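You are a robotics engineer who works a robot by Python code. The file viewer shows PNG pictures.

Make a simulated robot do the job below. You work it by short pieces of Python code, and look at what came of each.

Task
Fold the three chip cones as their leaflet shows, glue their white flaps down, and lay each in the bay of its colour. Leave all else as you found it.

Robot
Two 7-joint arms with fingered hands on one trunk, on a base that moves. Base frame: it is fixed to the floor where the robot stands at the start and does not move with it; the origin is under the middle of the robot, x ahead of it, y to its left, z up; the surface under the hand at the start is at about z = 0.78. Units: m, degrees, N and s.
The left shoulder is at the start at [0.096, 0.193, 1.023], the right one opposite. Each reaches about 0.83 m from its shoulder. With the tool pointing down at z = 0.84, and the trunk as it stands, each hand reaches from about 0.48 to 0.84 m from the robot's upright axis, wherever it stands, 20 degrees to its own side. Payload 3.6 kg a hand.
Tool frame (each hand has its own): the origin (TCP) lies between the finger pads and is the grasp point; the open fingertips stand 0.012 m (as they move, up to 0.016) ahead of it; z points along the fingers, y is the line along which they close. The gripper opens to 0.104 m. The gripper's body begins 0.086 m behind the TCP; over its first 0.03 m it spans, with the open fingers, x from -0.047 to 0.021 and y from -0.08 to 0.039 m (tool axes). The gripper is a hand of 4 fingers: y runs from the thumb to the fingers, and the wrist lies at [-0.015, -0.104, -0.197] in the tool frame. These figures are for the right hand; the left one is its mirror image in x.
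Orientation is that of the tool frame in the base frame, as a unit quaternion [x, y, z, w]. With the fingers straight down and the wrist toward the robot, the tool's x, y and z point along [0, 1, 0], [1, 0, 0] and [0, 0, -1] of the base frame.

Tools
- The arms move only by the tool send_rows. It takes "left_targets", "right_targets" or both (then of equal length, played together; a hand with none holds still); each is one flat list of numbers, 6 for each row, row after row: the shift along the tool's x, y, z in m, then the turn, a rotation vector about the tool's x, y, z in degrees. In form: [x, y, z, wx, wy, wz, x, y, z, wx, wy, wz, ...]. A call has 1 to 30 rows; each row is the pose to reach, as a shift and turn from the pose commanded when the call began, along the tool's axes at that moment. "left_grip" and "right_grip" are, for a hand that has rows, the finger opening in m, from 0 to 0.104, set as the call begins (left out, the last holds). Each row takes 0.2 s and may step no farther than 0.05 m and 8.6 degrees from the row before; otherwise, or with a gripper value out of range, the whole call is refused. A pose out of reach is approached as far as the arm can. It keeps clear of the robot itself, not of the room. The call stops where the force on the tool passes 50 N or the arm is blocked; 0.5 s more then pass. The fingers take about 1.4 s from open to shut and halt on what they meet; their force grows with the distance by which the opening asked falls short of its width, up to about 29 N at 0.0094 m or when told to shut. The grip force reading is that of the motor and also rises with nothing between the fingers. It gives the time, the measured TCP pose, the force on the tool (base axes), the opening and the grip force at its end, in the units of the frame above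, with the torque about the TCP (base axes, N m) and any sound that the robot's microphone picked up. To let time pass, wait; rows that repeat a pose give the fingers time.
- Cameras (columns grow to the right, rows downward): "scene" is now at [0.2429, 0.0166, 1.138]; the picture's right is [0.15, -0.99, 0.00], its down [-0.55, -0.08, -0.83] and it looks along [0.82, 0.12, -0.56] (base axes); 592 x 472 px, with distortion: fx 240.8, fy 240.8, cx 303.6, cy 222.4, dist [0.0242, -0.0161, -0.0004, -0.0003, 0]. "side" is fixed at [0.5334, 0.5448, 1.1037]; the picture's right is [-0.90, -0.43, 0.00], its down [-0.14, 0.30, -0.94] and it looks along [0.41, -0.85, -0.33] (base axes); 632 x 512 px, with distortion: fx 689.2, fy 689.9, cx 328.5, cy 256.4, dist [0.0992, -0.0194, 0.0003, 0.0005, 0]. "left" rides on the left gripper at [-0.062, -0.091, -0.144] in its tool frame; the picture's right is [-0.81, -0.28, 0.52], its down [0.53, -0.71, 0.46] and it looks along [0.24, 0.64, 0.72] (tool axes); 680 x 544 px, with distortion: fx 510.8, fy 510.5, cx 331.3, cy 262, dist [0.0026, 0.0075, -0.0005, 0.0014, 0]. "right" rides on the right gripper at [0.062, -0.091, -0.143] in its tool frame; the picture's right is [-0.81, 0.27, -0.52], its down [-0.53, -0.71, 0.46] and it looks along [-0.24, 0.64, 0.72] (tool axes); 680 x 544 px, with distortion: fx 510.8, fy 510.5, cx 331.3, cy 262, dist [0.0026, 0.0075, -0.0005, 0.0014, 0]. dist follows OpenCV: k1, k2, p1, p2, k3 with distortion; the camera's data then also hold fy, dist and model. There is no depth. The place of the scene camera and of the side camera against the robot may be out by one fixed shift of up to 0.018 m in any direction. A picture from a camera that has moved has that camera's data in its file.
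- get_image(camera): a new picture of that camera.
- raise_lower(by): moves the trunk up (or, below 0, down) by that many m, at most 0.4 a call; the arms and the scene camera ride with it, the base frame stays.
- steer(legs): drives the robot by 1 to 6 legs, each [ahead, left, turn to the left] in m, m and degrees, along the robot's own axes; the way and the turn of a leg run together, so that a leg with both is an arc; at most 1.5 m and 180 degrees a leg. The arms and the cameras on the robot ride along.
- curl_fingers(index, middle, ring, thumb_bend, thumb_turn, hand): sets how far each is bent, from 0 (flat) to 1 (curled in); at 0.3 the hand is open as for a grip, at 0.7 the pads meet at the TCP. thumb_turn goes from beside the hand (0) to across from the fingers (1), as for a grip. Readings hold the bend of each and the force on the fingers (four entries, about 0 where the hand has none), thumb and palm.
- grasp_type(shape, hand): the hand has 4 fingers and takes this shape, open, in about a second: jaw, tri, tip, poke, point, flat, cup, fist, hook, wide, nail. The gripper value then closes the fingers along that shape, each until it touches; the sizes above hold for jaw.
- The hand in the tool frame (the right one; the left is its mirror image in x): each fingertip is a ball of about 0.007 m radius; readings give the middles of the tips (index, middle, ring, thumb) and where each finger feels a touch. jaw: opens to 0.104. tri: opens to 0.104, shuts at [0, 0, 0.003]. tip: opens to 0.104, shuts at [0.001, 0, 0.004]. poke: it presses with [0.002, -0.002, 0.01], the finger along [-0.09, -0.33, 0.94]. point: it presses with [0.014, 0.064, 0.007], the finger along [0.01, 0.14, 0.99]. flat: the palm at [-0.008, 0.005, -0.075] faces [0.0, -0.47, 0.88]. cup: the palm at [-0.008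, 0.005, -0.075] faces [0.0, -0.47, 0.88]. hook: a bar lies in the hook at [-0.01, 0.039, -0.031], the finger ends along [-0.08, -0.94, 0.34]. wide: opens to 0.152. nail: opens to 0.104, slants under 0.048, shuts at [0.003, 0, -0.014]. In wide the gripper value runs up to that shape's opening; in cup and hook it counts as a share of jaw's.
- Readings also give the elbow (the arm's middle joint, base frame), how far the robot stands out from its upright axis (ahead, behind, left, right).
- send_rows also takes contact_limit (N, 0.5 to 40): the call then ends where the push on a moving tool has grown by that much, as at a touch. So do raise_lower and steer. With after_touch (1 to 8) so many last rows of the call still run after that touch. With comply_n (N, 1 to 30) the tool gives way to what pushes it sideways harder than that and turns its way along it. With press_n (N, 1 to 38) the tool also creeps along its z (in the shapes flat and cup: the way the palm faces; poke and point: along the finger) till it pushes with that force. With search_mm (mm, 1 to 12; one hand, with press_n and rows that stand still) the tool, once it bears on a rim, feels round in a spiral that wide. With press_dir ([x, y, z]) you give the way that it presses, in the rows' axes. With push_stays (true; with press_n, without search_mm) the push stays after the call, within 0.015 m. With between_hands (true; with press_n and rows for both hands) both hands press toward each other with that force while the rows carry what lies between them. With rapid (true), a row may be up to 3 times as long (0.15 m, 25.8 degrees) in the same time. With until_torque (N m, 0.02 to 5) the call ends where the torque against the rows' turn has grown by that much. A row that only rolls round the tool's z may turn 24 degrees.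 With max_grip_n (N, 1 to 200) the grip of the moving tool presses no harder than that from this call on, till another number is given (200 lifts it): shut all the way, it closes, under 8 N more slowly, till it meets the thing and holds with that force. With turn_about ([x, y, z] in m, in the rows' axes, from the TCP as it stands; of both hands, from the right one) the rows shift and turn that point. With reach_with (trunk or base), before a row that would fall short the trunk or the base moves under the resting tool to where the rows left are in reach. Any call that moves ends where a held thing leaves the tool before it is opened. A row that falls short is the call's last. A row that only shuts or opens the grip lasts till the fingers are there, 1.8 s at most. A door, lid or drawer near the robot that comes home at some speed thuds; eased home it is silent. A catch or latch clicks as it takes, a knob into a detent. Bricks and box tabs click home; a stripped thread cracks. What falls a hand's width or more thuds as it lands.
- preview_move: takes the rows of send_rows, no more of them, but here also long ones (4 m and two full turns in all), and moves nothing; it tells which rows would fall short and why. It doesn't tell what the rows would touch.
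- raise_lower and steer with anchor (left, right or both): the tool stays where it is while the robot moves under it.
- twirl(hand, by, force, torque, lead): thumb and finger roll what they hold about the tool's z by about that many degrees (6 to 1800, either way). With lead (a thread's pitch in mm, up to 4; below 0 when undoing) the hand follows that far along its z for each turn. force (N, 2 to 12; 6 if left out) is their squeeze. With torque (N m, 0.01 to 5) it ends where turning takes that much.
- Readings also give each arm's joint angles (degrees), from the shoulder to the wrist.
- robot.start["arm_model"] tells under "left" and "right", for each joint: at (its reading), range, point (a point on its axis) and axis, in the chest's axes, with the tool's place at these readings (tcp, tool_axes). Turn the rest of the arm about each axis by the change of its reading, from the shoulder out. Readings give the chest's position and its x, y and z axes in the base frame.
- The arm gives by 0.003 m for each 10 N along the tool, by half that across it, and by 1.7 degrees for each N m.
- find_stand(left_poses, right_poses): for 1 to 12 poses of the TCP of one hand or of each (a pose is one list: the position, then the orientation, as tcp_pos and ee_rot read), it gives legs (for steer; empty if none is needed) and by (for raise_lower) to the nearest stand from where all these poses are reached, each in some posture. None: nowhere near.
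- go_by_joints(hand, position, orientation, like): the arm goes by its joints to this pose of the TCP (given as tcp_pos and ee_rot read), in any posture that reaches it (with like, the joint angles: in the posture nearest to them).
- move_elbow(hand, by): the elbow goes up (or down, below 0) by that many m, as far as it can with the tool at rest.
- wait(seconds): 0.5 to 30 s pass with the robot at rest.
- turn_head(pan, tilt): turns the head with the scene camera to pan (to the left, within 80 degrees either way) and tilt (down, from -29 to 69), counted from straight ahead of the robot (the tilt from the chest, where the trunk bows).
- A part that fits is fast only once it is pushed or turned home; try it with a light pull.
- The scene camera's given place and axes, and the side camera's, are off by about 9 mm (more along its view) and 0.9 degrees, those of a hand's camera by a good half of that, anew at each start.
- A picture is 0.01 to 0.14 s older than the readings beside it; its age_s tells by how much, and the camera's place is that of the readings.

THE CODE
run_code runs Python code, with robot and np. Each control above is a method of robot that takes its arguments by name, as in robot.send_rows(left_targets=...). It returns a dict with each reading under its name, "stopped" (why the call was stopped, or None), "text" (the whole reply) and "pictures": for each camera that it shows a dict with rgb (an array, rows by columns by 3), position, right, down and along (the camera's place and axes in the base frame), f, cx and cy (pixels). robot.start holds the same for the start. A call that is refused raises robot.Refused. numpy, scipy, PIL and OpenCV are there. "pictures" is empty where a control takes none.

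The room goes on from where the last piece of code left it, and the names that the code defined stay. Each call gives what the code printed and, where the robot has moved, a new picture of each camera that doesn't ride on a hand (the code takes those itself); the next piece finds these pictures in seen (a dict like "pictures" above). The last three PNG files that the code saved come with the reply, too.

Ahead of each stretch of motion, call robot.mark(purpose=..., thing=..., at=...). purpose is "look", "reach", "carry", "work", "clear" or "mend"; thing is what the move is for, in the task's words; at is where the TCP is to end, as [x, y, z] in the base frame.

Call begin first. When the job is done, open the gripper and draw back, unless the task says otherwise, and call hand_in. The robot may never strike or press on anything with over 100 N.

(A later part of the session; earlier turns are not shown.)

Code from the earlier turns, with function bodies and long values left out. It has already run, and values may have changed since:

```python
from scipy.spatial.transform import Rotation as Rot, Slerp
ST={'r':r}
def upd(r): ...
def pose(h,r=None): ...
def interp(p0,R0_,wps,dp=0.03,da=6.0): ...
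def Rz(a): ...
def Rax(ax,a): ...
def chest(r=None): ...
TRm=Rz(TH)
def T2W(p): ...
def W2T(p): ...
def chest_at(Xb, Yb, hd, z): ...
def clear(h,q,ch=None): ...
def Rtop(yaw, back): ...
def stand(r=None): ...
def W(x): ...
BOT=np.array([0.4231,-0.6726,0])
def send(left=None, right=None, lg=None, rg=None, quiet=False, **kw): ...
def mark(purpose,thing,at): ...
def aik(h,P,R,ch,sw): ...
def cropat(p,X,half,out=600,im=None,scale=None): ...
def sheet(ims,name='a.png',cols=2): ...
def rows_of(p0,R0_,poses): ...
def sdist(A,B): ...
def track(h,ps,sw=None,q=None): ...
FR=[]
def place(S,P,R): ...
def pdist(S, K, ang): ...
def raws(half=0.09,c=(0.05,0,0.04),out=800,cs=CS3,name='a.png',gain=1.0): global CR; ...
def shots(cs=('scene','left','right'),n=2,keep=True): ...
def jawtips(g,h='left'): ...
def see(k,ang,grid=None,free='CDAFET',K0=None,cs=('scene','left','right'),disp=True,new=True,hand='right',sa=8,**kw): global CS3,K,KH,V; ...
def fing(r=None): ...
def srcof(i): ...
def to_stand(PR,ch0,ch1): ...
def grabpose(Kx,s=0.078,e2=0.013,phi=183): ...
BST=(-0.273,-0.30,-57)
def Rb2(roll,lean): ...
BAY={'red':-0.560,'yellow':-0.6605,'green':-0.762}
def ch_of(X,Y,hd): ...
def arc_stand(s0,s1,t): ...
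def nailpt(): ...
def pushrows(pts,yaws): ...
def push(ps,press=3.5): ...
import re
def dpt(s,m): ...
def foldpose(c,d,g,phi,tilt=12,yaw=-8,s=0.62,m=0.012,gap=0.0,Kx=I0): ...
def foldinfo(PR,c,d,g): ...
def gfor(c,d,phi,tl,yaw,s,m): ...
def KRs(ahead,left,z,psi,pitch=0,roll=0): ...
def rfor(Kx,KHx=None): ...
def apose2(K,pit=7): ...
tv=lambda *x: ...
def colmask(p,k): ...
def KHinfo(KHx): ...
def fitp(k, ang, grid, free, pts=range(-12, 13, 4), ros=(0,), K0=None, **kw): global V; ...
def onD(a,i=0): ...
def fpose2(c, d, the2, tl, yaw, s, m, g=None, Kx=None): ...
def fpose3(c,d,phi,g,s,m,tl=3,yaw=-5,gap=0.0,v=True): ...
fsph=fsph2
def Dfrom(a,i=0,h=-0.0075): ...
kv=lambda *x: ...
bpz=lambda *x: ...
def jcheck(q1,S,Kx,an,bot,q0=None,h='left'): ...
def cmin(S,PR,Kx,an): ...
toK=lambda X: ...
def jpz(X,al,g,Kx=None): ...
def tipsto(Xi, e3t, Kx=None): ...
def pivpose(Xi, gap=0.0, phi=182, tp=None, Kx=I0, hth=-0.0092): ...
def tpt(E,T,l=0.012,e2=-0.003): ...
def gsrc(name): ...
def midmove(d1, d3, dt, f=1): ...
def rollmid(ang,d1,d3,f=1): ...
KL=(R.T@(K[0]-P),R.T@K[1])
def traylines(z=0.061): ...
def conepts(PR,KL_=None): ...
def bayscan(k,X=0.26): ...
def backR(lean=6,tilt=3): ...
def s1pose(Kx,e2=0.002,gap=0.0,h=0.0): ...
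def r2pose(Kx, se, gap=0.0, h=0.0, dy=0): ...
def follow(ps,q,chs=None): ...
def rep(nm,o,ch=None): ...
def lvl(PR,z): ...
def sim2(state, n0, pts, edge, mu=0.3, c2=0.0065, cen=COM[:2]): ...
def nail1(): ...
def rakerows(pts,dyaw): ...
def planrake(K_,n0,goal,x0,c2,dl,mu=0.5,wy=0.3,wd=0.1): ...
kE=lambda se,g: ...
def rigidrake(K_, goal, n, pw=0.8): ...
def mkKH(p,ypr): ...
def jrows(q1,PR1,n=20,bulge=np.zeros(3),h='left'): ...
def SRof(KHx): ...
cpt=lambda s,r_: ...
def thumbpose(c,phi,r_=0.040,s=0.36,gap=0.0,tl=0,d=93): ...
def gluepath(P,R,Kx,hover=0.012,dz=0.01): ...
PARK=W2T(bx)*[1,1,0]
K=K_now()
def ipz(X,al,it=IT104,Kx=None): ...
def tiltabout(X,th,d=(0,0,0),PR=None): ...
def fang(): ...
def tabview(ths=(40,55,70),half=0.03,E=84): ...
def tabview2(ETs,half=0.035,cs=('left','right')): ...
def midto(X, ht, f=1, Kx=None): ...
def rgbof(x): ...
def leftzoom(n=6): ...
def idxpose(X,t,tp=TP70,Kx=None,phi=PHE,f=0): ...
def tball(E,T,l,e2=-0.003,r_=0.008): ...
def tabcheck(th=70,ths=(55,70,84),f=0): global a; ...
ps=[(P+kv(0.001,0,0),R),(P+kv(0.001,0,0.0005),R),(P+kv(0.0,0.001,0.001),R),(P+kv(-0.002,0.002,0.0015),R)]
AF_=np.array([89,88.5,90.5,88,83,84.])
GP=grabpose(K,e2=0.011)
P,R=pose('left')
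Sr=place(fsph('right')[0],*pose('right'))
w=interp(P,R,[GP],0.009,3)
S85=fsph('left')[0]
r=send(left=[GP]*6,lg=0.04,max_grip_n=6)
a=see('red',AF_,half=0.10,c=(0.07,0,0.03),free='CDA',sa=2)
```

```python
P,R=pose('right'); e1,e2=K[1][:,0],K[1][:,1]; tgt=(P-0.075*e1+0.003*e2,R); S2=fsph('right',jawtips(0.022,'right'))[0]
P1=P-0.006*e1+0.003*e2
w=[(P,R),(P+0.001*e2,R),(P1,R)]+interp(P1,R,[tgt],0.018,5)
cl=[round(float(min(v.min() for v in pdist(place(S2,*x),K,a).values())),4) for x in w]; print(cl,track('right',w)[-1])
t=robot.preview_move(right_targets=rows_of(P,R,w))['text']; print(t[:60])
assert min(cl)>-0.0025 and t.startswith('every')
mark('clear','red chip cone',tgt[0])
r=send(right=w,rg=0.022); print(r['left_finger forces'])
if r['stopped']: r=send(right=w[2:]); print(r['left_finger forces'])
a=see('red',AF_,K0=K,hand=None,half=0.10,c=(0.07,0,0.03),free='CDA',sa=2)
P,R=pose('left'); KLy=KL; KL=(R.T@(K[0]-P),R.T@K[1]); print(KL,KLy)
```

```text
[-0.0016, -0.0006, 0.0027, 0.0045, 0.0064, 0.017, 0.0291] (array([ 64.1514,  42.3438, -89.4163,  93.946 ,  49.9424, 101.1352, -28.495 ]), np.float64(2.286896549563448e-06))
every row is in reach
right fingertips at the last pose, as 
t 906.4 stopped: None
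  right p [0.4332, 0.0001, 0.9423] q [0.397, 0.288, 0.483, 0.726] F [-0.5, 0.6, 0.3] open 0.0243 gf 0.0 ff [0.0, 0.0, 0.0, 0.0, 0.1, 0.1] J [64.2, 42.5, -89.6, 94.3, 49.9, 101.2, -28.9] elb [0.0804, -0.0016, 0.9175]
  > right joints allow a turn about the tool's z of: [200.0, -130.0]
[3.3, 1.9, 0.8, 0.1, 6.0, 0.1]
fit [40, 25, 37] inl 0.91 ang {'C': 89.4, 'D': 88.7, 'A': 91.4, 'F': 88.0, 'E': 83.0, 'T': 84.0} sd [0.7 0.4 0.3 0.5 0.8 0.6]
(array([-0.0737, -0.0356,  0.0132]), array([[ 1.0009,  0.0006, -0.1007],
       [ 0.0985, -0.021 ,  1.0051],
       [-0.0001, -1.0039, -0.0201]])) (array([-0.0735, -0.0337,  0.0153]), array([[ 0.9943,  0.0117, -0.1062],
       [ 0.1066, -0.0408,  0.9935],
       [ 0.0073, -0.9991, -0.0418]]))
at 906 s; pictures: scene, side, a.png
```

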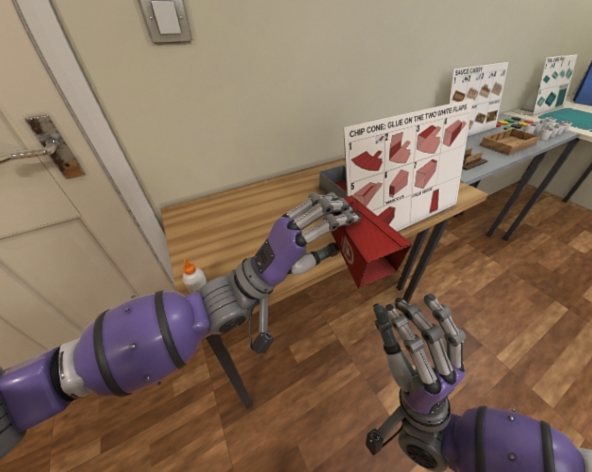

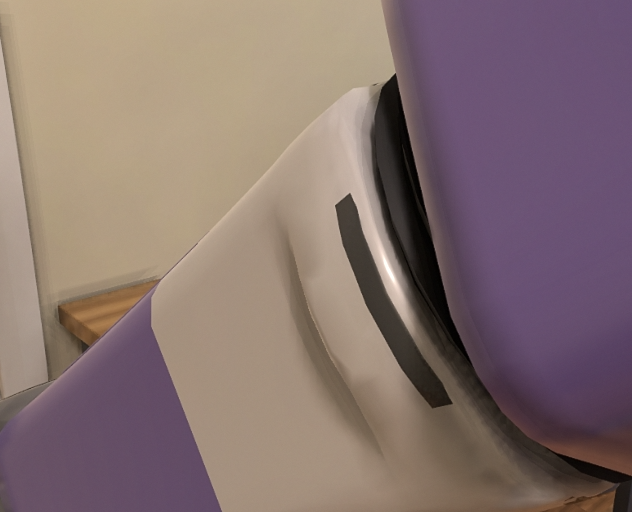

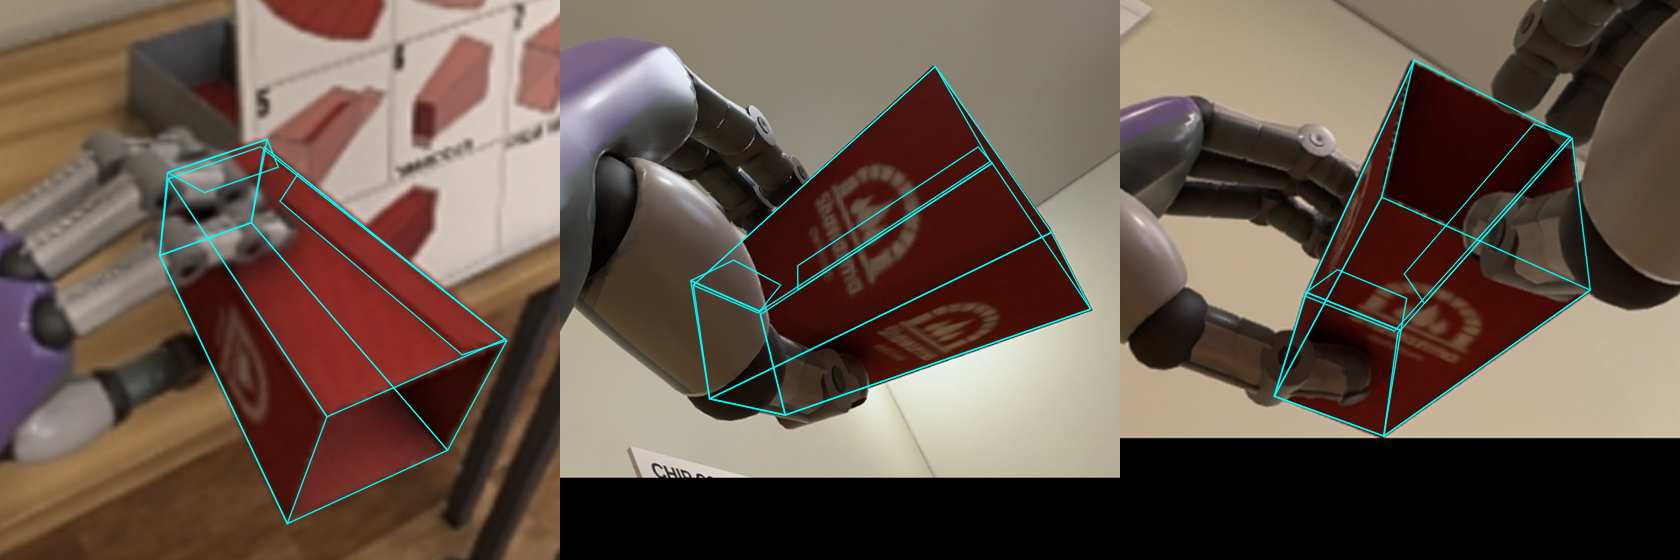

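```python
U,_,Vt=np.linalg.svd(KL[1]); KL=(KL[0],U@Vt); ACUR=AF_.copy()
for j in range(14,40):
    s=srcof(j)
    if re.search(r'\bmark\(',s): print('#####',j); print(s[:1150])
```

```text
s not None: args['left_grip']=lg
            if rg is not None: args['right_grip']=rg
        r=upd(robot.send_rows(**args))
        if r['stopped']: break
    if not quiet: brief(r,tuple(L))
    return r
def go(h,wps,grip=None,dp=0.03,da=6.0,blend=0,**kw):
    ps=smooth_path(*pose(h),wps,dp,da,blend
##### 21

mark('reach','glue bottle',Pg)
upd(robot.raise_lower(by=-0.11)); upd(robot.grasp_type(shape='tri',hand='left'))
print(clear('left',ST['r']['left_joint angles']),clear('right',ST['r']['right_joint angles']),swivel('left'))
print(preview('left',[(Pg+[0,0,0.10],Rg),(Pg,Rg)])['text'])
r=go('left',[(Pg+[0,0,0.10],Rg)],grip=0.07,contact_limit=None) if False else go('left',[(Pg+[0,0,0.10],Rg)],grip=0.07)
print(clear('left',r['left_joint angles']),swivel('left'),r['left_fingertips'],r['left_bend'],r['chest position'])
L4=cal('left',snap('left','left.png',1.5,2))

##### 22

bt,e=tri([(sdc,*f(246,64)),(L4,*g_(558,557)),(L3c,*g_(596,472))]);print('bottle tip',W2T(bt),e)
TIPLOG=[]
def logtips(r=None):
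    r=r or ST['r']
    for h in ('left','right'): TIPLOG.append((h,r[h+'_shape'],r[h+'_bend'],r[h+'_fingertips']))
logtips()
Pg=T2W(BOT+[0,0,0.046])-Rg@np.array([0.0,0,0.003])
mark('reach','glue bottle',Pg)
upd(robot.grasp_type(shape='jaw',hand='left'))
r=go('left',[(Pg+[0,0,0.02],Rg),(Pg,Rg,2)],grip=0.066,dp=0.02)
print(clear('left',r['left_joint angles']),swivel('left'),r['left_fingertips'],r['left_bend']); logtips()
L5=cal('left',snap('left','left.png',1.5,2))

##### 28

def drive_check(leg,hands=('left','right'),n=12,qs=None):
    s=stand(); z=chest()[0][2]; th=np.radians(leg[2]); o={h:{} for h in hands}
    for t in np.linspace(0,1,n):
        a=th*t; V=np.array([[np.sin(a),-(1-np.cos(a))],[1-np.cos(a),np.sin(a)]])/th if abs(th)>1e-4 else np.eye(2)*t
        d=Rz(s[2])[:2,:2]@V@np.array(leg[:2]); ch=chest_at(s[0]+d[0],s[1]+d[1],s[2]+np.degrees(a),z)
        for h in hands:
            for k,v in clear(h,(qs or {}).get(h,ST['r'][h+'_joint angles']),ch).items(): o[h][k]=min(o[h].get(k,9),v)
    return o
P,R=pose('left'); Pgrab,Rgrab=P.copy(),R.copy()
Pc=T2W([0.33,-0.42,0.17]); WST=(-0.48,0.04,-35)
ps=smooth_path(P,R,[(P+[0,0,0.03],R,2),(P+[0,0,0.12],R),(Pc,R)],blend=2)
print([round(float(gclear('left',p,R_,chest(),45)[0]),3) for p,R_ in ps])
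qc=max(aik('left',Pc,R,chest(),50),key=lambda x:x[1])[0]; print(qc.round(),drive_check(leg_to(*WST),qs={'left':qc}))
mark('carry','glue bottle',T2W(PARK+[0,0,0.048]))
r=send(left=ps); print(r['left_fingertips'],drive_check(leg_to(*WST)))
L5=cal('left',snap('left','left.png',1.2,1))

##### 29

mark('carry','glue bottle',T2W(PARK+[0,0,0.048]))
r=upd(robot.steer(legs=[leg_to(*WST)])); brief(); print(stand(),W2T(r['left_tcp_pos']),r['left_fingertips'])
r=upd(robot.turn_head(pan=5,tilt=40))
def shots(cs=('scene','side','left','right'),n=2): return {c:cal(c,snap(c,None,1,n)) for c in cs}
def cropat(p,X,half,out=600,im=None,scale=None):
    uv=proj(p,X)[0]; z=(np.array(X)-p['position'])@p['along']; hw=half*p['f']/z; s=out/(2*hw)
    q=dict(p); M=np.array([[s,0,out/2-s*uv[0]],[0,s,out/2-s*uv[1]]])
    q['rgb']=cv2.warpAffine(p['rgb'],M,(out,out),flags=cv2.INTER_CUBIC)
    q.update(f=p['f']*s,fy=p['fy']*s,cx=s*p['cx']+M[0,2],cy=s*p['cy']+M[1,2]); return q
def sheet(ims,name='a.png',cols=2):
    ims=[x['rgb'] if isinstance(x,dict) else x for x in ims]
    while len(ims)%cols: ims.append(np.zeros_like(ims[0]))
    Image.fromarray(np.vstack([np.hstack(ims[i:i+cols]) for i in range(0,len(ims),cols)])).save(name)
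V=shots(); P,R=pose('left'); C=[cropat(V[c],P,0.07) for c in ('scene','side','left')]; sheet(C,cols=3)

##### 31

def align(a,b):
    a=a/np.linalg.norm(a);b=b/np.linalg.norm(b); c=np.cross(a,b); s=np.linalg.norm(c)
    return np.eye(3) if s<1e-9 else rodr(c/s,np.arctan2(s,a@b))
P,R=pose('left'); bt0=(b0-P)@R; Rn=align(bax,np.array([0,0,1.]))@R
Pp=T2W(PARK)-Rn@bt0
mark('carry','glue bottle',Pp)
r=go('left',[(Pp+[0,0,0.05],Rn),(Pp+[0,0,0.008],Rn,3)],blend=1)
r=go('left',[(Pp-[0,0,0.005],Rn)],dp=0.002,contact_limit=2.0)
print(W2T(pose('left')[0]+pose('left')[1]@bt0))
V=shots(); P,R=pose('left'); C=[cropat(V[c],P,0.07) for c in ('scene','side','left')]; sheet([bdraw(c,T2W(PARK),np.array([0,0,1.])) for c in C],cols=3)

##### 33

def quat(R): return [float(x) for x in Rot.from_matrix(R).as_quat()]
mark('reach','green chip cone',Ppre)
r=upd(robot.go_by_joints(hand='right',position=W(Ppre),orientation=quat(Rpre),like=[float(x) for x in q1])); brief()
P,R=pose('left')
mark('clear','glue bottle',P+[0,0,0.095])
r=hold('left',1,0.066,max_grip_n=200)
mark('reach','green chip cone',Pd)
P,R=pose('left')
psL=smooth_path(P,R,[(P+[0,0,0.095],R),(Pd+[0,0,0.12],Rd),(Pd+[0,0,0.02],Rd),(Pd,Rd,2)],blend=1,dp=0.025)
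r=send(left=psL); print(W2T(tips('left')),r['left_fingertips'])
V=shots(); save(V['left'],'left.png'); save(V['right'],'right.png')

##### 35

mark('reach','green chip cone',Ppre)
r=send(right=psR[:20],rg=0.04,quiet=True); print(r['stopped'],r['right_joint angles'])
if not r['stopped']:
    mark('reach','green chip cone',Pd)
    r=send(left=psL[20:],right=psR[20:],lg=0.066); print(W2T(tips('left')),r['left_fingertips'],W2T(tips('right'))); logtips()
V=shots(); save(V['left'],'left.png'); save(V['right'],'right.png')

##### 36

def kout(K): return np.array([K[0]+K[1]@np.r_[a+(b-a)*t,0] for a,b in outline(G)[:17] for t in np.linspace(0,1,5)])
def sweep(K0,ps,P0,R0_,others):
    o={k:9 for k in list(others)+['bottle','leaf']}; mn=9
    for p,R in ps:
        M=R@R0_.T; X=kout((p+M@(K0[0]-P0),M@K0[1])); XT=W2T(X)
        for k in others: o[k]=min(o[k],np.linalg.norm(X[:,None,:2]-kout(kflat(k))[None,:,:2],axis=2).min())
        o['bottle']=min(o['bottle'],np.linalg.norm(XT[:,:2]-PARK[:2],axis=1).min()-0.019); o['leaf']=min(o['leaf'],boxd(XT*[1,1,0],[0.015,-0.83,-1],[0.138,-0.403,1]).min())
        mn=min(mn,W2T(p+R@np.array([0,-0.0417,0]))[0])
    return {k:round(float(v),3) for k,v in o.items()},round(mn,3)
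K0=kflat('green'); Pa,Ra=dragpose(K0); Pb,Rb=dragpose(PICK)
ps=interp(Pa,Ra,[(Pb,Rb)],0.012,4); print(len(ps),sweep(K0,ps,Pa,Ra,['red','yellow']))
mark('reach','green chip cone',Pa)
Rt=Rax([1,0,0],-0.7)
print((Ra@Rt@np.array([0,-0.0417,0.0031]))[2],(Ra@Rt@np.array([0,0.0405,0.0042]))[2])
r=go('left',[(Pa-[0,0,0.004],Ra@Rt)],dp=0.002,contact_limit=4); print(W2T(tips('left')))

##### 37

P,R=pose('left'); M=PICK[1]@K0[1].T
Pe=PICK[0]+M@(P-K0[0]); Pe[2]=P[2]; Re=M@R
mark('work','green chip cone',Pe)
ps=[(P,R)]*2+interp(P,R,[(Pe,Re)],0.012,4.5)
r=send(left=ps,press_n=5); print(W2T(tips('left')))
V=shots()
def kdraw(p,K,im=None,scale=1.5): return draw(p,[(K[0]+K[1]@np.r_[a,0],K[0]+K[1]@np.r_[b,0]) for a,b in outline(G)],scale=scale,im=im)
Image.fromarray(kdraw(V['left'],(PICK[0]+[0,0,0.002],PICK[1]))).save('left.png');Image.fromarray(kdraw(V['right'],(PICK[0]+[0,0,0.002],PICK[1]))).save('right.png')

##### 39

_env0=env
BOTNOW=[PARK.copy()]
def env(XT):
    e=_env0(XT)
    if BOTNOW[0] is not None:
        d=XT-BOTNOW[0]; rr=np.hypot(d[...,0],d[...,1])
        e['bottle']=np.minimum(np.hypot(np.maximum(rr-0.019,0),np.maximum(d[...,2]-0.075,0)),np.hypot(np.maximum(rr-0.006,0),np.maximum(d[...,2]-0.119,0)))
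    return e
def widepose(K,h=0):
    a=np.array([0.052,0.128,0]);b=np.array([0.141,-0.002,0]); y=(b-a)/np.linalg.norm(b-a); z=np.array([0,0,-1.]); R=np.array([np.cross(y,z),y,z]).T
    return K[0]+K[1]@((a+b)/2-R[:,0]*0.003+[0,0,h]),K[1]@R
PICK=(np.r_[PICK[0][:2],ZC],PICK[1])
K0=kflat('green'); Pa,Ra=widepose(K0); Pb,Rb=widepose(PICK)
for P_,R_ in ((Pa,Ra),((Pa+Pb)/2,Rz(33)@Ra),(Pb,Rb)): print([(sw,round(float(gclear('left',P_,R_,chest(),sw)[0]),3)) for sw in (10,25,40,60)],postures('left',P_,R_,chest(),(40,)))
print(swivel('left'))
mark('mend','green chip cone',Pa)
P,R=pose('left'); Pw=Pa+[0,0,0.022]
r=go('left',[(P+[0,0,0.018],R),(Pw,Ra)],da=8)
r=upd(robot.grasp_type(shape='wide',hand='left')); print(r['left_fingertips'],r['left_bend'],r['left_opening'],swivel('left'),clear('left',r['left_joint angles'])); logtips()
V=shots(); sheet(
at 906 s; pictures: none, as the robot has not moved
```

```python
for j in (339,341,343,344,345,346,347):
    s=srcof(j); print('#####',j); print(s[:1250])
for n in ('Rb2','Rbay','Rtop','Rpron','drive_check'): print(gsrc(n)[:600])
```

```text
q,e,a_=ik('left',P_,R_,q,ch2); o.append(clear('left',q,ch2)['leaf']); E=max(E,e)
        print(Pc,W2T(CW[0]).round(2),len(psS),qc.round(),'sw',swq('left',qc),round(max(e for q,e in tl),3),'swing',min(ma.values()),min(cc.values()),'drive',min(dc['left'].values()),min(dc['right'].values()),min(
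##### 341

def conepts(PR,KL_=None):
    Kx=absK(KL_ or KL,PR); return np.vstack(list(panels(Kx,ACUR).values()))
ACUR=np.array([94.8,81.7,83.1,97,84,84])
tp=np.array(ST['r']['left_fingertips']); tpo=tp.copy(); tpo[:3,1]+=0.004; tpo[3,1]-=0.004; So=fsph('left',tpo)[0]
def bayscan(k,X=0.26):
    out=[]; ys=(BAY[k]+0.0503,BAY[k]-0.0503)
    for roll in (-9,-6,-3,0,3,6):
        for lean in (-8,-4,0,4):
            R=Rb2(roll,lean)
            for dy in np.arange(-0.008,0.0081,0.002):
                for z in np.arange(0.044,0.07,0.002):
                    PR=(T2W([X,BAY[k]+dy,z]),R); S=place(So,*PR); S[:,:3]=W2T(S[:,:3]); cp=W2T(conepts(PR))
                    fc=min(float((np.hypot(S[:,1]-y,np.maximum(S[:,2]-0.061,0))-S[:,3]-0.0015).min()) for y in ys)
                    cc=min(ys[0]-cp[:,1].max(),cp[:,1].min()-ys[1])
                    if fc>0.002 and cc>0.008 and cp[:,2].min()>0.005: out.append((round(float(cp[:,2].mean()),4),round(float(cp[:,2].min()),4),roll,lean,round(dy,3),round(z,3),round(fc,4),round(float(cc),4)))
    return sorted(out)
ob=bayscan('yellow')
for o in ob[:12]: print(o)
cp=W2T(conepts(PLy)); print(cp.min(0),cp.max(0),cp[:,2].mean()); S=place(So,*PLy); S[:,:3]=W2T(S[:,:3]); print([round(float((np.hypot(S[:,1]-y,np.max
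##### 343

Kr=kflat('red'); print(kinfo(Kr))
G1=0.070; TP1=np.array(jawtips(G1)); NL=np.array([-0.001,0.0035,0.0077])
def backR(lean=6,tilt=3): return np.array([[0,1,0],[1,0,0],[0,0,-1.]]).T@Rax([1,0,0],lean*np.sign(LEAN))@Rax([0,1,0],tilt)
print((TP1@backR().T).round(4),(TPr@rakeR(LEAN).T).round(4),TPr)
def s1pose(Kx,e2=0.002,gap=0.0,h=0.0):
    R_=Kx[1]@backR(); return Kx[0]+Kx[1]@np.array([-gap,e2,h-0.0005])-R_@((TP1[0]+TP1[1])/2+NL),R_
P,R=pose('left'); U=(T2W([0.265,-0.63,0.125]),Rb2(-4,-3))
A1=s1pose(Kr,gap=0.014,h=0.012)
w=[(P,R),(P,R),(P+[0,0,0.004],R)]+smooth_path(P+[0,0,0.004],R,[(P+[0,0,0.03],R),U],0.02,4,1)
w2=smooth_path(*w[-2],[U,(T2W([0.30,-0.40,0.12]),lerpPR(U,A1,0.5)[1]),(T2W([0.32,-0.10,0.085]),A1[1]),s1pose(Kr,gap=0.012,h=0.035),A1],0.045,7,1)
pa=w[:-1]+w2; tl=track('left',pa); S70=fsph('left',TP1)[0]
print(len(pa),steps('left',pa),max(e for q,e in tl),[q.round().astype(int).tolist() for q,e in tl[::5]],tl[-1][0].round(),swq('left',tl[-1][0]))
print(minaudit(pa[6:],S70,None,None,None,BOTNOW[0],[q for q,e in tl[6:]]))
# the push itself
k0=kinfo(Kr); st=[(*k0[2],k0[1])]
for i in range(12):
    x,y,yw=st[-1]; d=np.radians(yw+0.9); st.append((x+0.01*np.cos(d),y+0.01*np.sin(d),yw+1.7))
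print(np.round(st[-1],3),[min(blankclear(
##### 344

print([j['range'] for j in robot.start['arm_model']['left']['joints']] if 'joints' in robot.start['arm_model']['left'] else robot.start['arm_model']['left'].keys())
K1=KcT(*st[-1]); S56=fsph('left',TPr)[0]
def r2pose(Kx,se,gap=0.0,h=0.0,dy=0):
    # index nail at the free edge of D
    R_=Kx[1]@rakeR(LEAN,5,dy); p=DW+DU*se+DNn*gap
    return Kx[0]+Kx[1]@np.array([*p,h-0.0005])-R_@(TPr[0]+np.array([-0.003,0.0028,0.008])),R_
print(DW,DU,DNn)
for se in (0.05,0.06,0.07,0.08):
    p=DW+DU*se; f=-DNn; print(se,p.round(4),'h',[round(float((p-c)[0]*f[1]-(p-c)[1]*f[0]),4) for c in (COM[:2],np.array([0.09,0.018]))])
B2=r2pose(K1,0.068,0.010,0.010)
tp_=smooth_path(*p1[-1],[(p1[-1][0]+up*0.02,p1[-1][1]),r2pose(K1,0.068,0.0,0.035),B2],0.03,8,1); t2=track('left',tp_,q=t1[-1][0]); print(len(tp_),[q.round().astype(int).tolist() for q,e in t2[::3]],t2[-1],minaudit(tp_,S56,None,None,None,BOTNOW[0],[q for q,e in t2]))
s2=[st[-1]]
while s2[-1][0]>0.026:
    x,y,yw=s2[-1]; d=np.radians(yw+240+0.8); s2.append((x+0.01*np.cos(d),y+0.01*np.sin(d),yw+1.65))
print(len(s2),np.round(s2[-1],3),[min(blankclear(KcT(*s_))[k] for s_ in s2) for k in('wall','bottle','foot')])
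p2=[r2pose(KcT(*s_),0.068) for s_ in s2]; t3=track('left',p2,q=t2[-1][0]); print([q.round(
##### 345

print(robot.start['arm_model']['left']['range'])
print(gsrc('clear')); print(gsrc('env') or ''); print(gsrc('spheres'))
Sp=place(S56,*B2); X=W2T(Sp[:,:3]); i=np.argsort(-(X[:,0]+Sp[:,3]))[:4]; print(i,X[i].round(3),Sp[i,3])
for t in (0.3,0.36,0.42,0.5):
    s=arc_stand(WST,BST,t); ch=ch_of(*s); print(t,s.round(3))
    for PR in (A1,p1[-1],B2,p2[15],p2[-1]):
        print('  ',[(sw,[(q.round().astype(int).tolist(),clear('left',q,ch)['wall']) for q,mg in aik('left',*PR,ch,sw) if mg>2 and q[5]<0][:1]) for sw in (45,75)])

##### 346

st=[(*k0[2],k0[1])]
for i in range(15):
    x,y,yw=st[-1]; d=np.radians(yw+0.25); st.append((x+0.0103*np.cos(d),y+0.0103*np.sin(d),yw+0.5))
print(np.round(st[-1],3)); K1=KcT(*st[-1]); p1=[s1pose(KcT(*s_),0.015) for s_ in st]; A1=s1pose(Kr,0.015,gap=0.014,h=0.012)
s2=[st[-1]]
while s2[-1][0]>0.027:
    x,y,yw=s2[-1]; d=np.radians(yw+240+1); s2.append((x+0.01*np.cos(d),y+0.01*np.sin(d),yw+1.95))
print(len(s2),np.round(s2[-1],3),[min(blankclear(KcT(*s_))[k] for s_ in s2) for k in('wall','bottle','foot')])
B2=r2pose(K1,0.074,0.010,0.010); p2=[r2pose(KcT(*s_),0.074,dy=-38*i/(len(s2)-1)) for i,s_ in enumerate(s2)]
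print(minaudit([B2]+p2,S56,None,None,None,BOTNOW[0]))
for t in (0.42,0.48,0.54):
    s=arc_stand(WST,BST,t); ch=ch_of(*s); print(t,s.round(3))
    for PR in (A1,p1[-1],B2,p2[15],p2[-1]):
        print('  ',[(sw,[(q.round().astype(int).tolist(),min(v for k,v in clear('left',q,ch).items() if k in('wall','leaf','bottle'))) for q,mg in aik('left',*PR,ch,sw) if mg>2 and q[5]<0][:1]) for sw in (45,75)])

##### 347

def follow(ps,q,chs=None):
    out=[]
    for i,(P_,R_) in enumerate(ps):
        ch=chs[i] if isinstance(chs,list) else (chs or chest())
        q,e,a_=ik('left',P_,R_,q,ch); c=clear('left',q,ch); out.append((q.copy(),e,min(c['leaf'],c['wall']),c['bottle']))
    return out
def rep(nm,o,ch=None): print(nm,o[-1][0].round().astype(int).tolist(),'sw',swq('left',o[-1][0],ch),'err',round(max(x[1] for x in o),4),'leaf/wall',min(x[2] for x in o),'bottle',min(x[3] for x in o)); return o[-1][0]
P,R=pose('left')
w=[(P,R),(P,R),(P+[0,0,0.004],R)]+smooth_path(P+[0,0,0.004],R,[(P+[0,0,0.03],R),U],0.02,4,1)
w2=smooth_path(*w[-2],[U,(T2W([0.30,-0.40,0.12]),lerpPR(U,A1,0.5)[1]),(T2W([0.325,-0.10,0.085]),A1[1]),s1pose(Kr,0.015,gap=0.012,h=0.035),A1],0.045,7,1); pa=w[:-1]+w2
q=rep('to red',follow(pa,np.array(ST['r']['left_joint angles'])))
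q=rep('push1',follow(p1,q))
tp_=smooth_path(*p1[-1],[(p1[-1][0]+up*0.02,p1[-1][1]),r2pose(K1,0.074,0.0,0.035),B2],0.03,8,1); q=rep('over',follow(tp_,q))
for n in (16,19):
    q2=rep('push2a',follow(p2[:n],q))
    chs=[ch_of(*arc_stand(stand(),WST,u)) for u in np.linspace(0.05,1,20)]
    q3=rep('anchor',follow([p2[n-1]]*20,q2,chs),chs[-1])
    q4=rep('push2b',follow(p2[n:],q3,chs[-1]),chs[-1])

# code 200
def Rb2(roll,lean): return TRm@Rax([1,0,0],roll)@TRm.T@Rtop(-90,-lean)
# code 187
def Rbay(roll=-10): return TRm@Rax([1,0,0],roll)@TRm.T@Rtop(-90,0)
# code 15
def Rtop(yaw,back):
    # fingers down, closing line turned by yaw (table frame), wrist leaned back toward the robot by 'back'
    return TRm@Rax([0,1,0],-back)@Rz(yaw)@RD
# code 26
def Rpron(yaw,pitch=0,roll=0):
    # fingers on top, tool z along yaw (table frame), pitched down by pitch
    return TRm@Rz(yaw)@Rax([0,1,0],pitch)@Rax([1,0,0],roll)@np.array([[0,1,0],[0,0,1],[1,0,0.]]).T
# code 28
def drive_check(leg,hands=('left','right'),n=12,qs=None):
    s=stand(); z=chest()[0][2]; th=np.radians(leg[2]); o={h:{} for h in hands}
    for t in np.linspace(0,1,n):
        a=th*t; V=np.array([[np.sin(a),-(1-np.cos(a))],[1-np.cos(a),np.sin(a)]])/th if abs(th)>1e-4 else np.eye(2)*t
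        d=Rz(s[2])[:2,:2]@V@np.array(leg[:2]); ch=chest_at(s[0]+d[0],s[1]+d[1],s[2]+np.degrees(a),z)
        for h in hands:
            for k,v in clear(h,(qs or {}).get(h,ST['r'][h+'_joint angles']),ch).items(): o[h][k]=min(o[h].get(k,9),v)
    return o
at 906 s; pictures: none, as the robot has not moved
```

```python
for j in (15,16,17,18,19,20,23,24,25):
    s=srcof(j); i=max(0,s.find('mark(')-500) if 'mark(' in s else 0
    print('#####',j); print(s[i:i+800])
print(stand(),chest()[0],robot.start['pictures'].keys())
```

```text
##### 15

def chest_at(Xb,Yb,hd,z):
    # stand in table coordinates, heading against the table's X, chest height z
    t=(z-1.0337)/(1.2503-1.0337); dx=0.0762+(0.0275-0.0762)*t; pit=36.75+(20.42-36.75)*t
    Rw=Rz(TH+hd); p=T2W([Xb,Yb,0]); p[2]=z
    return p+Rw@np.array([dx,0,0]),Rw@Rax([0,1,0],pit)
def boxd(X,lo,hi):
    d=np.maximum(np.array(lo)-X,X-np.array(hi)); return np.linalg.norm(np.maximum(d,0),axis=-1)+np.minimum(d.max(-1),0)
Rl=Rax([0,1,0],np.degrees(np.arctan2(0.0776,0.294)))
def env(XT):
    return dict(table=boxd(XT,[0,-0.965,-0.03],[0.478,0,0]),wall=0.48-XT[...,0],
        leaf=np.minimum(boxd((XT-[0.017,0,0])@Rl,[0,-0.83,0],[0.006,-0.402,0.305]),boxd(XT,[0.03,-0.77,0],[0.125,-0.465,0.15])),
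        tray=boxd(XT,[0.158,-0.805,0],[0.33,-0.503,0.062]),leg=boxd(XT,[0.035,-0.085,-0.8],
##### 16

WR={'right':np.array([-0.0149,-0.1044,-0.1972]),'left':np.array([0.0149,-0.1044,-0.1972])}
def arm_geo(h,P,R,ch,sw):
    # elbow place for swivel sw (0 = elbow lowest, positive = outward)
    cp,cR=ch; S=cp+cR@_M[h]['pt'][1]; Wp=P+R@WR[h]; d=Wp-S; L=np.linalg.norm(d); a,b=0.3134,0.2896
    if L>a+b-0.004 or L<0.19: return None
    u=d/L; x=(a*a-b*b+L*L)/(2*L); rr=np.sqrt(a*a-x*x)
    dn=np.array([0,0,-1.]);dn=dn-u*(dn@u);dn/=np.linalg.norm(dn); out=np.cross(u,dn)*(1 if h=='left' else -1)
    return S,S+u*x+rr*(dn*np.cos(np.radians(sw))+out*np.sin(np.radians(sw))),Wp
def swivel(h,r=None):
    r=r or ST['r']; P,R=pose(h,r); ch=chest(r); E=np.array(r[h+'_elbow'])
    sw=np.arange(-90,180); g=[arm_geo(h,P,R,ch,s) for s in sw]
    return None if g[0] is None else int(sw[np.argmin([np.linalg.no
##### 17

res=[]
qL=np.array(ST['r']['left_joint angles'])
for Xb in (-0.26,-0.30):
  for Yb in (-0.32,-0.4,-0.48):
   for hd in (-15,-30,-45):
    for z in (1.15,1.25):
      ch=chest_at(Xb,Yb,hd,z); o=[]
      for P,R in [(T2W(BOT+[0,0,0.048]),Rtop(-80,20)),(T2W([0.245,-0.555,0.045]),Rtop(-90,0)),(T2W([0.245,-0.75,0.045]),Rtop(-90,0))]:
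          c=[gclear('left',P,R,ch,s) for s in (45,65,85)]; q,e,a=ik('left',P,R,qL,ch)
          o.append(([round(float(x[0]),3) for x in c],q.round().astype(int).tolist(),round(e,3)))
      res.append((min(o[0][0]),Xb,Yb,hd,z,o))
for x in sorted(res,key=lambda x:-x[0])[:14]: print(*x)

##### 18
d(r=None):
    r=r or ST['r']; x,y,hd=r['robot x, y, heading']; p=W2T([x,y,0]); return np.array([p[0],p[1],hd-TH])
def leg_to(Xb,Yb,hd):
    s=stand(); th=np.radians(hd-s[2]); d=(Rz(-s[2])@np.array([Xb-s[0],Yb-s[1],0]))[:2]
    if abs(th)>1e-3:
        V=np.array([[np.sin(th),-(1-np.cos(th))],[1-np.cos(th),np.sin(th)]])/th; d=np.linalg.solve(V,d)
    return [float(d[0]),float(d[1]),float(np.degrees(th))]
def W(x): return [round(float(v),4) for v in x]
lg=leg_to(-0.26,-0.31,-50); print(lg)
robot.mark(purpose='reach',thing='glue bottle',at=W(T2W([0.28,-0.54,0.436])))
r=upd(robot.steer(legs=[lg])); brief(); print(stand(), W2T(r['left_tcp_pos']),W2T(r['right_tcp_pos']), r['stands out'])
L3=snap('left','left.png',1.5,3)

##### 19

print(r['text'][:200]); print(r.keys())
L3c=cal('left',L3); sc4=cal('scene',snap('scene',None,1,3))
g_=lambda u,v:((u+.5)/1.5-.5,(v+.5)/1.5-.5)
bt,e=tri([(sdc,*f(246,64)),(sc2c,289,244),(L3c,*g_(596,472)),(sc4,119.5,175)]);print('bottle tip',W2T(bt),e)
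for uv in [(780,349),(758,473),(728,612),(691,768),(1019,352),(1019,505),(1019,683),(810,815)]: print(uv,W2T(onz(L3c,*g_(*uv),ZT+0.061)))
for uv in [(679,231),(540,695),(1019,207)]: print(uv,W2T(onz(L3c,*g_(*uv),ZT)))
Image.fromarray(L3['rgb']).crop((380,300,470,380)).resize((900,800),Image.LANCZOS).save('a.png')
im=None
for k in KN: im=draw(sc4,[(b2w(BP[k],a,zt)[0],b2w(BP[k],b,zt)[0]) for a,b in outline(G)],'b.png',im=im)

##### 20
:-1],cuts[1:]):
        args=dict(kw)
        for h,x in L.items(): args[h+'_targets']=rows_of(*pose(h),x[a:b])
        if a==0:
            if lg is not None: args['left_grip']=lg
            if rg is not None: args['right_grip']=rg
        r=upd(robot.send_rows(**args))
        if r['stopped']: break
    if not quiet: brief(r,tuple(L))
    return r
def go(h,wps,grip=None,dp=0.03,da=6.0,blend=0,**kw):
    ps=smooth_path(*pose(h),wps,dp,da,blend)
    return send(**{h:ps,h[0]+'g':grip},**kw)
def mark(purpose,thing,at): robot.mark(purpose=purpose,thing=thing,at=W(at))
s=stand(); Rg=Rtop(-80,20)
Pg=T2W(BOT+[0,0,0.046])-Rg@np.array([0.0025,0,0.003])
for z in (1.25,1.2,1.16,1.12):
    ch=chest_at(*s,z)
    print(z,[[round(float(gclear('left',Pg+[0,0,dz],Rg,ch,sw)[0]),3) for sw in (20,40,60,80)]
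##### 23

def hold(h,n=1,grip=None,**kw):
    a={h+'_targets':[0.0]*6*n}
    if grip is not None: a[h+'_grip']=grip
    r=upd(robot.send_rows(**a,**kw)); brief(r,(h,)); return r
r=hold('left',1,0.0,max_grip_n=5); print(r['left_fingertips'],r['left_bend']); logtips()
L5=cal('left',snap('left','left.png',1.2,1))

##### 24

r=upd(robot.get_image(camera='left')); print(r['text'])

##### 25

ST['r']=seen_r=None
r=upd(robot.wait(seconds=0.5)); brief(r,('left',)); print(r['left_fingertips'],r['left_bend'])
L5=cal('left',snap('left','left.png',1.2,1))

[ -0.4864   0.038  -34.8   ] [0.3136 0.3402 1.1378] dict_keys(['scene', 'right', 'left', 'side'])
at 906 s; pictures: none, as the robot has not moved
```

```python
S0=robot.start['pictures']; print([k for k in ('sdc','sc2c','L3c','L4','L5','sc4','sc') if k in globals()])
def big(p,X,half=0.06,out=520,g=1.0):
    q=cropat(p,X,half,out); q['rgb']=np.clip(255*(np.clip(q['rgb'],0,255)/255.)**(1/g),0,255).astype(np.uint8); return q
XB=T2W(BOT+[0,0,0.05]); ims=[]
for nm in ('sdc','L3c','L4','sc2c'):
    p=globals()[nm]; ims.append(big(p,XB)); d=W2T(p['position'])-W2T(XB); print(nm,'view azimuth',np.degrees(np.arctan2(d[1],d[0])).round(1),'elev',np.degrees(np.arctan2(d[2],np.hypot(*d[:2]))).round(1),'dist',np.linalg.norm(d).round(2))
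V=shots(('scene','side','left')); XP=T2W(PARK+[0,0,0.05])
for nm in ('scene','side'):
    p=V[nm]; ims.append(big(p,XP)); d=W2T(p['position'])-W2T(XP); print(nm,'view azimuth',np.degrees(np.arctan2(d[1],d[0])).round(1),'elev',np.degrees(np.arctan2(d[2],np.hypot(*d[:2]))).round(1),'dist',np.linalg.norm(d).round(2))
sheet(ims,'a.png',cols=3); print(len(FR),[(f[1]['time_s'],list(f[0])) for f in FR])
```

```text
['sdc', 'sc2c', 'L3c', 'L4', 'L5', 'sc4', 'sc']
sdc view azimuth 127.6 elev 13.4 dist 1.24
L3c view azimuth 149.8 elev 59.5 dist 0.62
L4 view azimuth 148.7 elev 53.6 dist 0.26
sc2c view azimuth 165.4 elev 33.1 dist 1.04
scene view azimuth -173.2 elev 47.2 dist 0.56
side view azimuth 140.1 elev 29.0 dist 0.59
30 [(748.5, ['scene', 'left', 'right']), (750.5, ['scene', 'left', 'right']), (751.4, ['scene', 'left', 'right']), (753.5, ['scene', 'left', 'right']), (755.2, ['scene', 'left', 'right']), (788.2, ['scene', 'left', 'right']), (791.1, ['scene', 'left', 'right']), (791.1, ['scene', 'left', 'right']), (795.3, ['scene', 'left', 'right']), (798.1, ['scene', 'left', 'right']), (799.1, ['scene', 'left', 'right']), (800.4, ['scene', 'left', 'right']), (802.1, ['scene', 'left', 'right']), (803.0, ['scene', 'left', 'right']), (804.0, ['scene', 'left', 'right']), (806.1, ['scene', 'left', 'right']), (807.9, ['scene', 'left', 'right']), (808.8, ['scene', 'left', 'right']), (811.4, ['scene', 'left', 'right']), (813.1, ['scene', 'left', 'right']), (851.8, ['scene', 'left', 'right']), (854.7, ['scene', 'left', 'right']), (857.4, ['scene', 'left', 'right']), (859.9, ['scene', 'left', 'right']), (861.5, ['scene', 'left', 'right']), (899.5, ['scene', 'left', 'right']), (900.8, ['scene', 'left', 'right']), (903.7, ['scene', 'left', 'right']), (906.4, ['scene', 'left', 'right']), (906.4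, ['scene', 'side', 'left'])]
at 906 s; pictures: a.png
```

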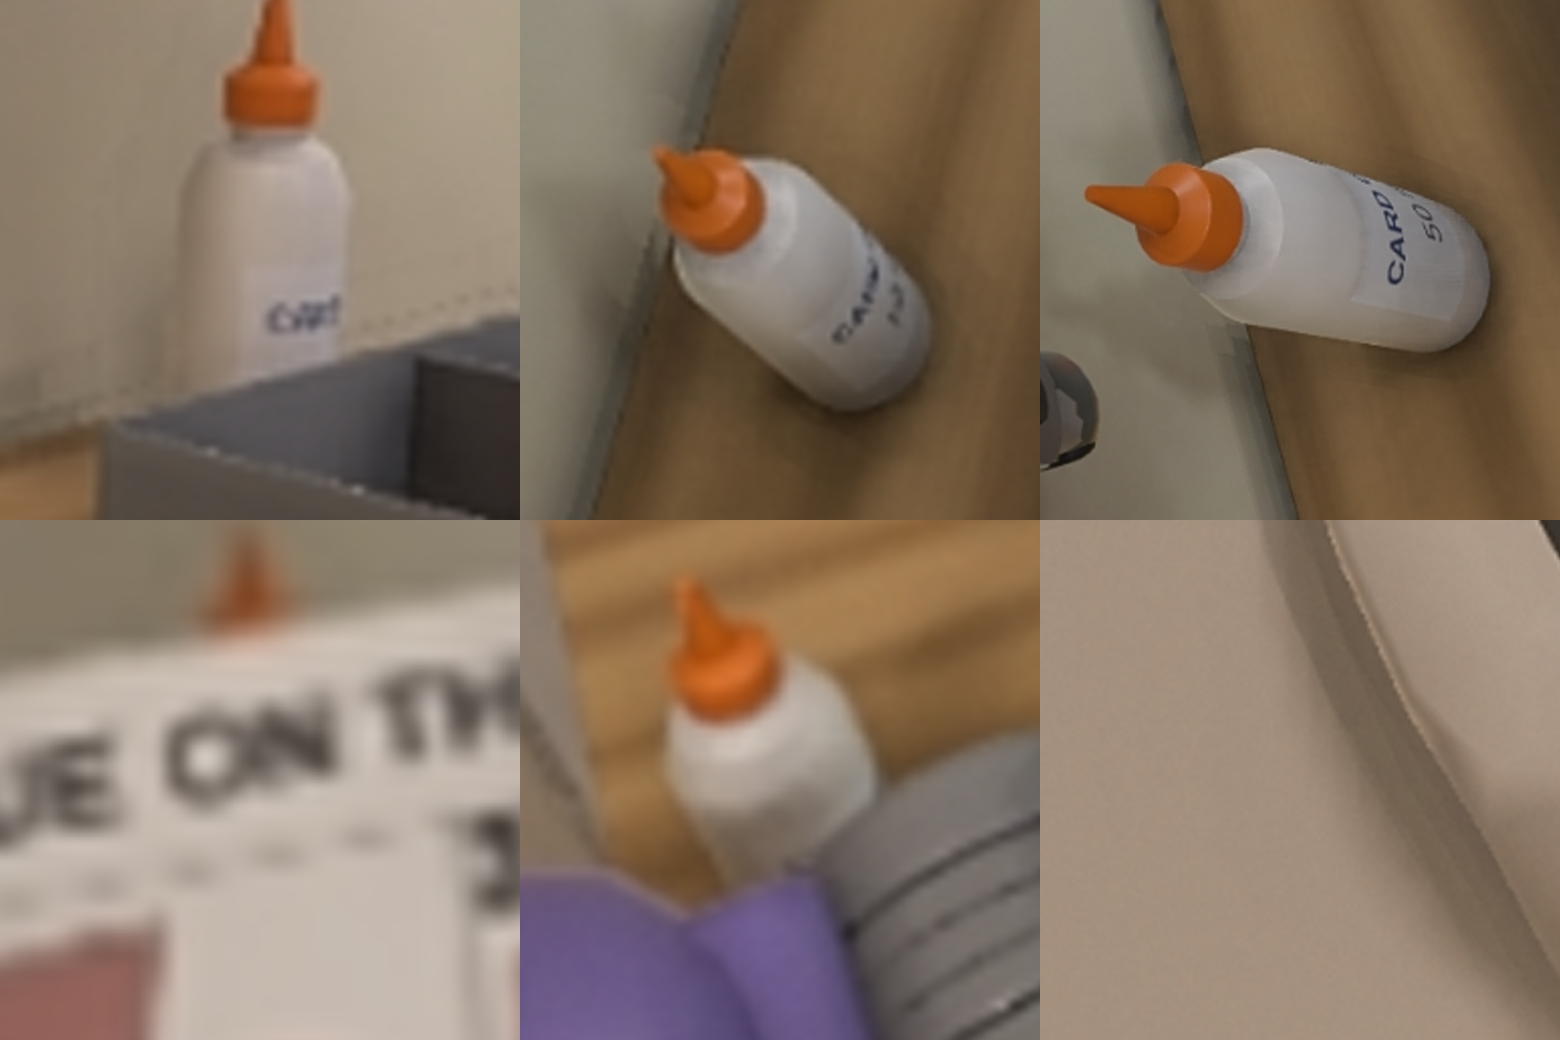

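```python
tp=np.array(ST['r']['left_fingertips']); tpo=tp.copy(); tpo[:3,1]+=0.004; tpo[3,1]-=0.004; So=fsph('left',tpo)[0]
ob=bayscan('red')
for o in ob[:6]: print(o)
PLr=(T2W([0.260,BAY['red'],0.0635]),Rb2(-1.5,-5))
RzT=lambda d:Rz(d)
def botpose(XY,R_,h=0.046): return T2W(np.array([XY[0],XY[1],h]))-R_@np.array([0,0,0.003]),R_
q0=np.array(ST['r']['left_joint angles']); s0=stand()
for t in (0.35,0.45,0.55,0.65,0.75):
    s=arc_stand(s0,BST,t); ch=ch_of(*s); print(t,np.round(s,3))
    for nm,PR in (('bay',PLr),('pick20',botpose(PARK,Rz(39)@Rtop(-80,20))),('pick-90',botpose(PARK,Rz(39)@Rtop(-95,15)))):
        print('   ',nm,[(sw,[(q.round().astype(int).tolist(),round(mg),min(v for k,v in clear('left',q,ch).items() if k in('wall','leaf'))) for q,mg in aik('left',*PR,ch,sw) if mg>2][:1]) for sw in (40,70)])
ch=ch_of(*BST)
for R_ in (Rtop(-80,20),Rtop(-95,15)):
    print([(sw,[(q.round().astype(int).tolist(),round(mg),min(v for k,v in clear('left',q,ch).items() if k in('wall','leaf'))) for q,mg in aik('left',*botpose(BOT,R_),ch,sw) if mg>2][:1]) for sw in (40,70)])
print(robot.start['arm_model']['left']['range'])
```

```text
(0.0483, 0.0159, -9, 4, np.float64(-0.004), np.float64(0.062), 0.0023, 0.0083)
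(0.049, 0.006, -3, -8, np.float64(-0.002), np.float64(0.064), 0.0028, 0.013)
(0.0492, 0.0108, -3, -4, np.float64(-0.002), np.float64(0.064), 0.0031, 0.0132)
(0.0492, 0.0108, -3, -4, np.float64(0.0), np.float64(0.064), 0.002, 0.0133)
(0.0493, 0.0158, -3, 0, np.float64(-0.002), np.float64(0.064), 0.0026, 0.0135)
(0.0493, 0.0158, -3, 0, np.float64(0.0), np.float64(0.064), 0.0021, 0.013)
0.35 [ -0.397  -0.071 -42.57 ]
    bay [(40, []), (70, [])]
    pick20 [(40, []), (70, [])]
    pick-90 [(40, []), (70, [])]
0.45 [ -0.374  -0.104 -44.79 ]
    bay [(40, []), (70, [])]
    pick20 [(40, []), (70, [])]
    pick-90 [(40, []), (70, [])]
0.55 [ -0.353  -0.138 -47.01 ]
    bay [(40, [([94, 18, -36, 47, 57, -65, -35], 41, 0.06)]), (70, [([104, 25, -67, 47, 82, -53, -30], 45, 0.06)])]
    pick20 [(40, []), (70, [])]
    pick-90 [(40, []), (70, [])]
0.65 [ -0.333  -0.173 -49.23 ]
    bay [(40, [([83, 27, -30, 68, 54, -71, -27], 44, 0.06)]), (70, [([97, 38, -63, 68, 75, -55, -19], 60, 0.06)])]
    pick20 [(40, []), (70, [])]
    pick-90 [(40, []), (70, [])]
0.75 [ -0.314  -0.208 -51.45 ]
    bay [(40, [([73, 33, -23, 84, 53, -75, -23], 40, 0.06)]), (70, [([89, 48, -56, 84, 71, -57, -12], 58, 0.06)])]
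    pick20 [(40, []), (70, [])]
    pick-90 [(40, []), (70, [])]
[(40, [([75, 36, -20, 68, 40, -60, -28], 55, 0.041)]), (70, [([88, 48, -54, 68, 56, -48, -13], 66, 0.041)])]
[(40, [([85, 35, -23, 52, 56, -66, -51], 49, 0.031)]), (70, [([95, 45, -57, 52, 80, -53, -45], 50, 0.031)])]
[[-66.0, 170.0], [-23.0, 147.0], [-147.0, 147.0], [2.0, 144.0], [-164.0, 164.0], [-115.0, 115.0], [-172.0, 172.0]]
at 906 s; pictures: none, as the robot has not moved
```

```python
def bestq(PR,ch,sws=(15,40,60,80,100)):
    o=[]
    for sw in sws:
        for q,mg in aik('left',*PR,ch,sw):
            if mg>2:
                c=clear('left',q,ch); o.append((round(mg),sw,q.round().astype(int).tolist(),min(c['leaf'],c['wall'])))
    return sorted(o,reverse=True)
z0=chest()[0][2]; print(z0,gsrc('ch_of'))
def Rb3(yaw,back,side=0): return TRm@Rax([1,0,0],side)@TRm.T@Rtop(yaw,back)
res=[]
for yaw in (-80,-95,-110,-125):
  for back,side in ((20,0),(20,15),(20,-15),(10,0),(10,15),(10,-15),(10,-25)):
    Rp=Rb3(yaw,back,side); h=bestq(botpose(BOT,Rp),ch_of(*BST),(40,70))
    h=[x for x in h if x[3]>0.025]
    if not h: continue
    row=[]
    for t in (0.0,0.3,0.6):
        s=arc_stand(s0,BST,t); b=bestq(botpose(PARK,Rz(39)@Rp),ch_of(*s)); row.append(b[0][:3] if b else None)
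    print(yaw,back,side,'home',h[0][0],h[0][3],row)
```

```text
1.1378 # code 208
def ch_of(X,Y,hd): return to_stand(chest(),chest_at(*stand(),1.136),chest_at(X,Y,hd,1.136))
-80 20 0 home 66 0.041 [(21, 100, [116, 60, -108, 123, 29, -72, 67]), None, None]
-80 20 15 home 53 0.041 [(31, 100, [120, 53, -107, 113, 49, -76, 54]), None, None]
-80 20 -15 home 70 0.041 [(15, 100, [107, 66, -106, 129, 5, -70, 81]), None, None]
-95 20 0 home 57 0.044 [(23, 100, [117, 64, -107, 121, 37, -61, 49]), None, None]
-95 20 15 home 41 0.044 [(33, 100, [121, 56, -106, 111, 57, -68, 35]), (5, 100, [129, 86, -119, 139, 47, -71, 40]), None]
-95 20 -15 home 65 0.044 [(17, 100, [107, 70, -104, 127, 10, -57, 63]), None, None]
at 906 s; pictures: none, as the robot has not moved
```

```python
def chz(s,z): return to_stand(chest(),chest_at(*stand(),1.136),chest_at(*s,1.136+z-z0)) if abs(z-z0)<1e-6 else chest_at(*s,z)
print(chest()[0]-chest_at(*s0,z0)[0], np.degrees(Rot.from_matrix(chest()[1].T@chest_at(*s0,z0)[1]).as_rotvec()))
for z in (1.138,1.19,1.24,1.29):
  for t in (0.2,0.4,0.6,0.75):
    s=arc_stand(s0,BST,t); ch=chest_at(*s,z); b=bestq(PLr,ch,(40,70)); row=[]
    for yaw,back,side in ((-98,20,0),(-98,20,15),(-98,12,15)):
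        x=bestq(botpose(PARK,Rz(32)@Rb3(yaw,back,side)),ch); row.append(x[0][:3] if x else None)
    print(z,t,'bay',b[0][0] if b else None,row)
  print('  home',[[(x[0],x[1],x[3]) for x in bestq(botpose(BOT,Rb3(*c)),chest_at(*BST,z),(40,70))[:2]] for c in ((-98,20,0),(-98,20,15),(-98,12,15))])
```

```text
[ 0.0073 -0.0063  0.    ] [-0.0031 -2.1372  0.003 ]
1.138 0.2 bay None [(8, 100, [99, 86, -94, 136, 34, -54, 36]), (16, 100, [121, 76, -111, 128, 54, -65, 27]), (19, 100, [123, 79, -112, 125, 64, -59, 22])]
1.138 0.4 bay None [None, None, (5, 100, [114, 102, -106, 139, 59, -59, 18])]
1.138 0.6 bay 52 [None, None, None]
1.138 0.75 bay 58 [None, None, None]
  home [[(50, 70, 0.043), (50, 40, 0.043)], [(29, 70, 0.043), (29, 70, 0.043)], []]
1.19 0.2 bay None [(15, 100, [70, 80, -76, 129, 25, -51, 38]), (22, 100, [99, 73, -100, 122, 47, -61, 28]), (26, 100, [97, 75, -97, 118, 57, -55, 23])]
1.19 0.4 bay None [(4, 100, [-43, 69, 31, 140, 20, -48, 28]), (7, 100, [-26, 82, 19, 137, 38, -62, 25]), (11, 100, [-37, 80, 34, 133, 50, -56, 20])]
1.19 0.6 bay 39 [None, None, (2, 100, [123, 127, -130, 142, 49, -54, 2])]
1.19 0.75 bay 64 [None, None, None]
  home [[(35, 70, 0.043), (35, 70, 0.043)], [], []]
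1.24 0.2 bay None [(24, 100, [59, 74, -75, 120, 18, -47, 40]), (30, 100, [83, 68, -94, 114, 41, -57, 28]), (33, 100, [81, 70, -90, 111, 51, -51, 23])]
1.24 0.4 bay None [(12, 100, [-29, 70, 8, 132, 11, -45, 31]), (15, 100, [6, 79, -22, 129, 31, -59, 27]), (18, 100, [-7, 79, -7, 126, 43, -52, 21])]
1.24 0.6 bay None [(7, 100, [-51, 39, 30, 137, 21, -36, 1]), (6, 100, [-49, 56, 29, 138, 27, -55, 11]), (10, 100, [-50, 55, 34, 134, 41, -51, 5])]
1.24 0.75 bay 60 [(9, 100, [-55, 16, 39, 135, 49, -31, -39]), (5, 100, [-55, 31, 37, 139, 33, -50, -13]), (9, 100, [-56, 33, 42, 135, 48, -49, -18])]
  home [[], [], []]
1.29 0.2 bay None [(34, 100, [53, 68, -77, 110, 13, -43, 43]), (39, 100, [72, 63, -91, 105, 37, -52, 29]), (42, 100, [70, 64, -87, 102, 48, -47, 22])]
1.29 0.4 bay None [(22, 100, [-15, 68, -13, 122, 5, -41, 35]), (24, 100, [19, 74, -43, 120, 26, -54, 28]), (27, 100, [11, 75, -32, 117, 38, -48, 21])]
1.29 0.6 bay None [(17, 100, [-47, 42, 19, 127, 12, -32, 7]), (15, 100, [-41, 57, 13, 129, 20, -51, 14]), (19, 100, [-43, 57, 19, 125, 35, -47, 7])]
1.29 0.75 bay 45 [(17, 80, [-43, 5, 39, 127, 52, -41, -58]), (13, 100, [-52, 34, 27, 131, 26, -46, -9]), (17, 80, [-42, 22, 36, 127, 45, -58, -32])]
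  home [[], [], []]
at 906 s; pictures: none, as the robot has not moved
```

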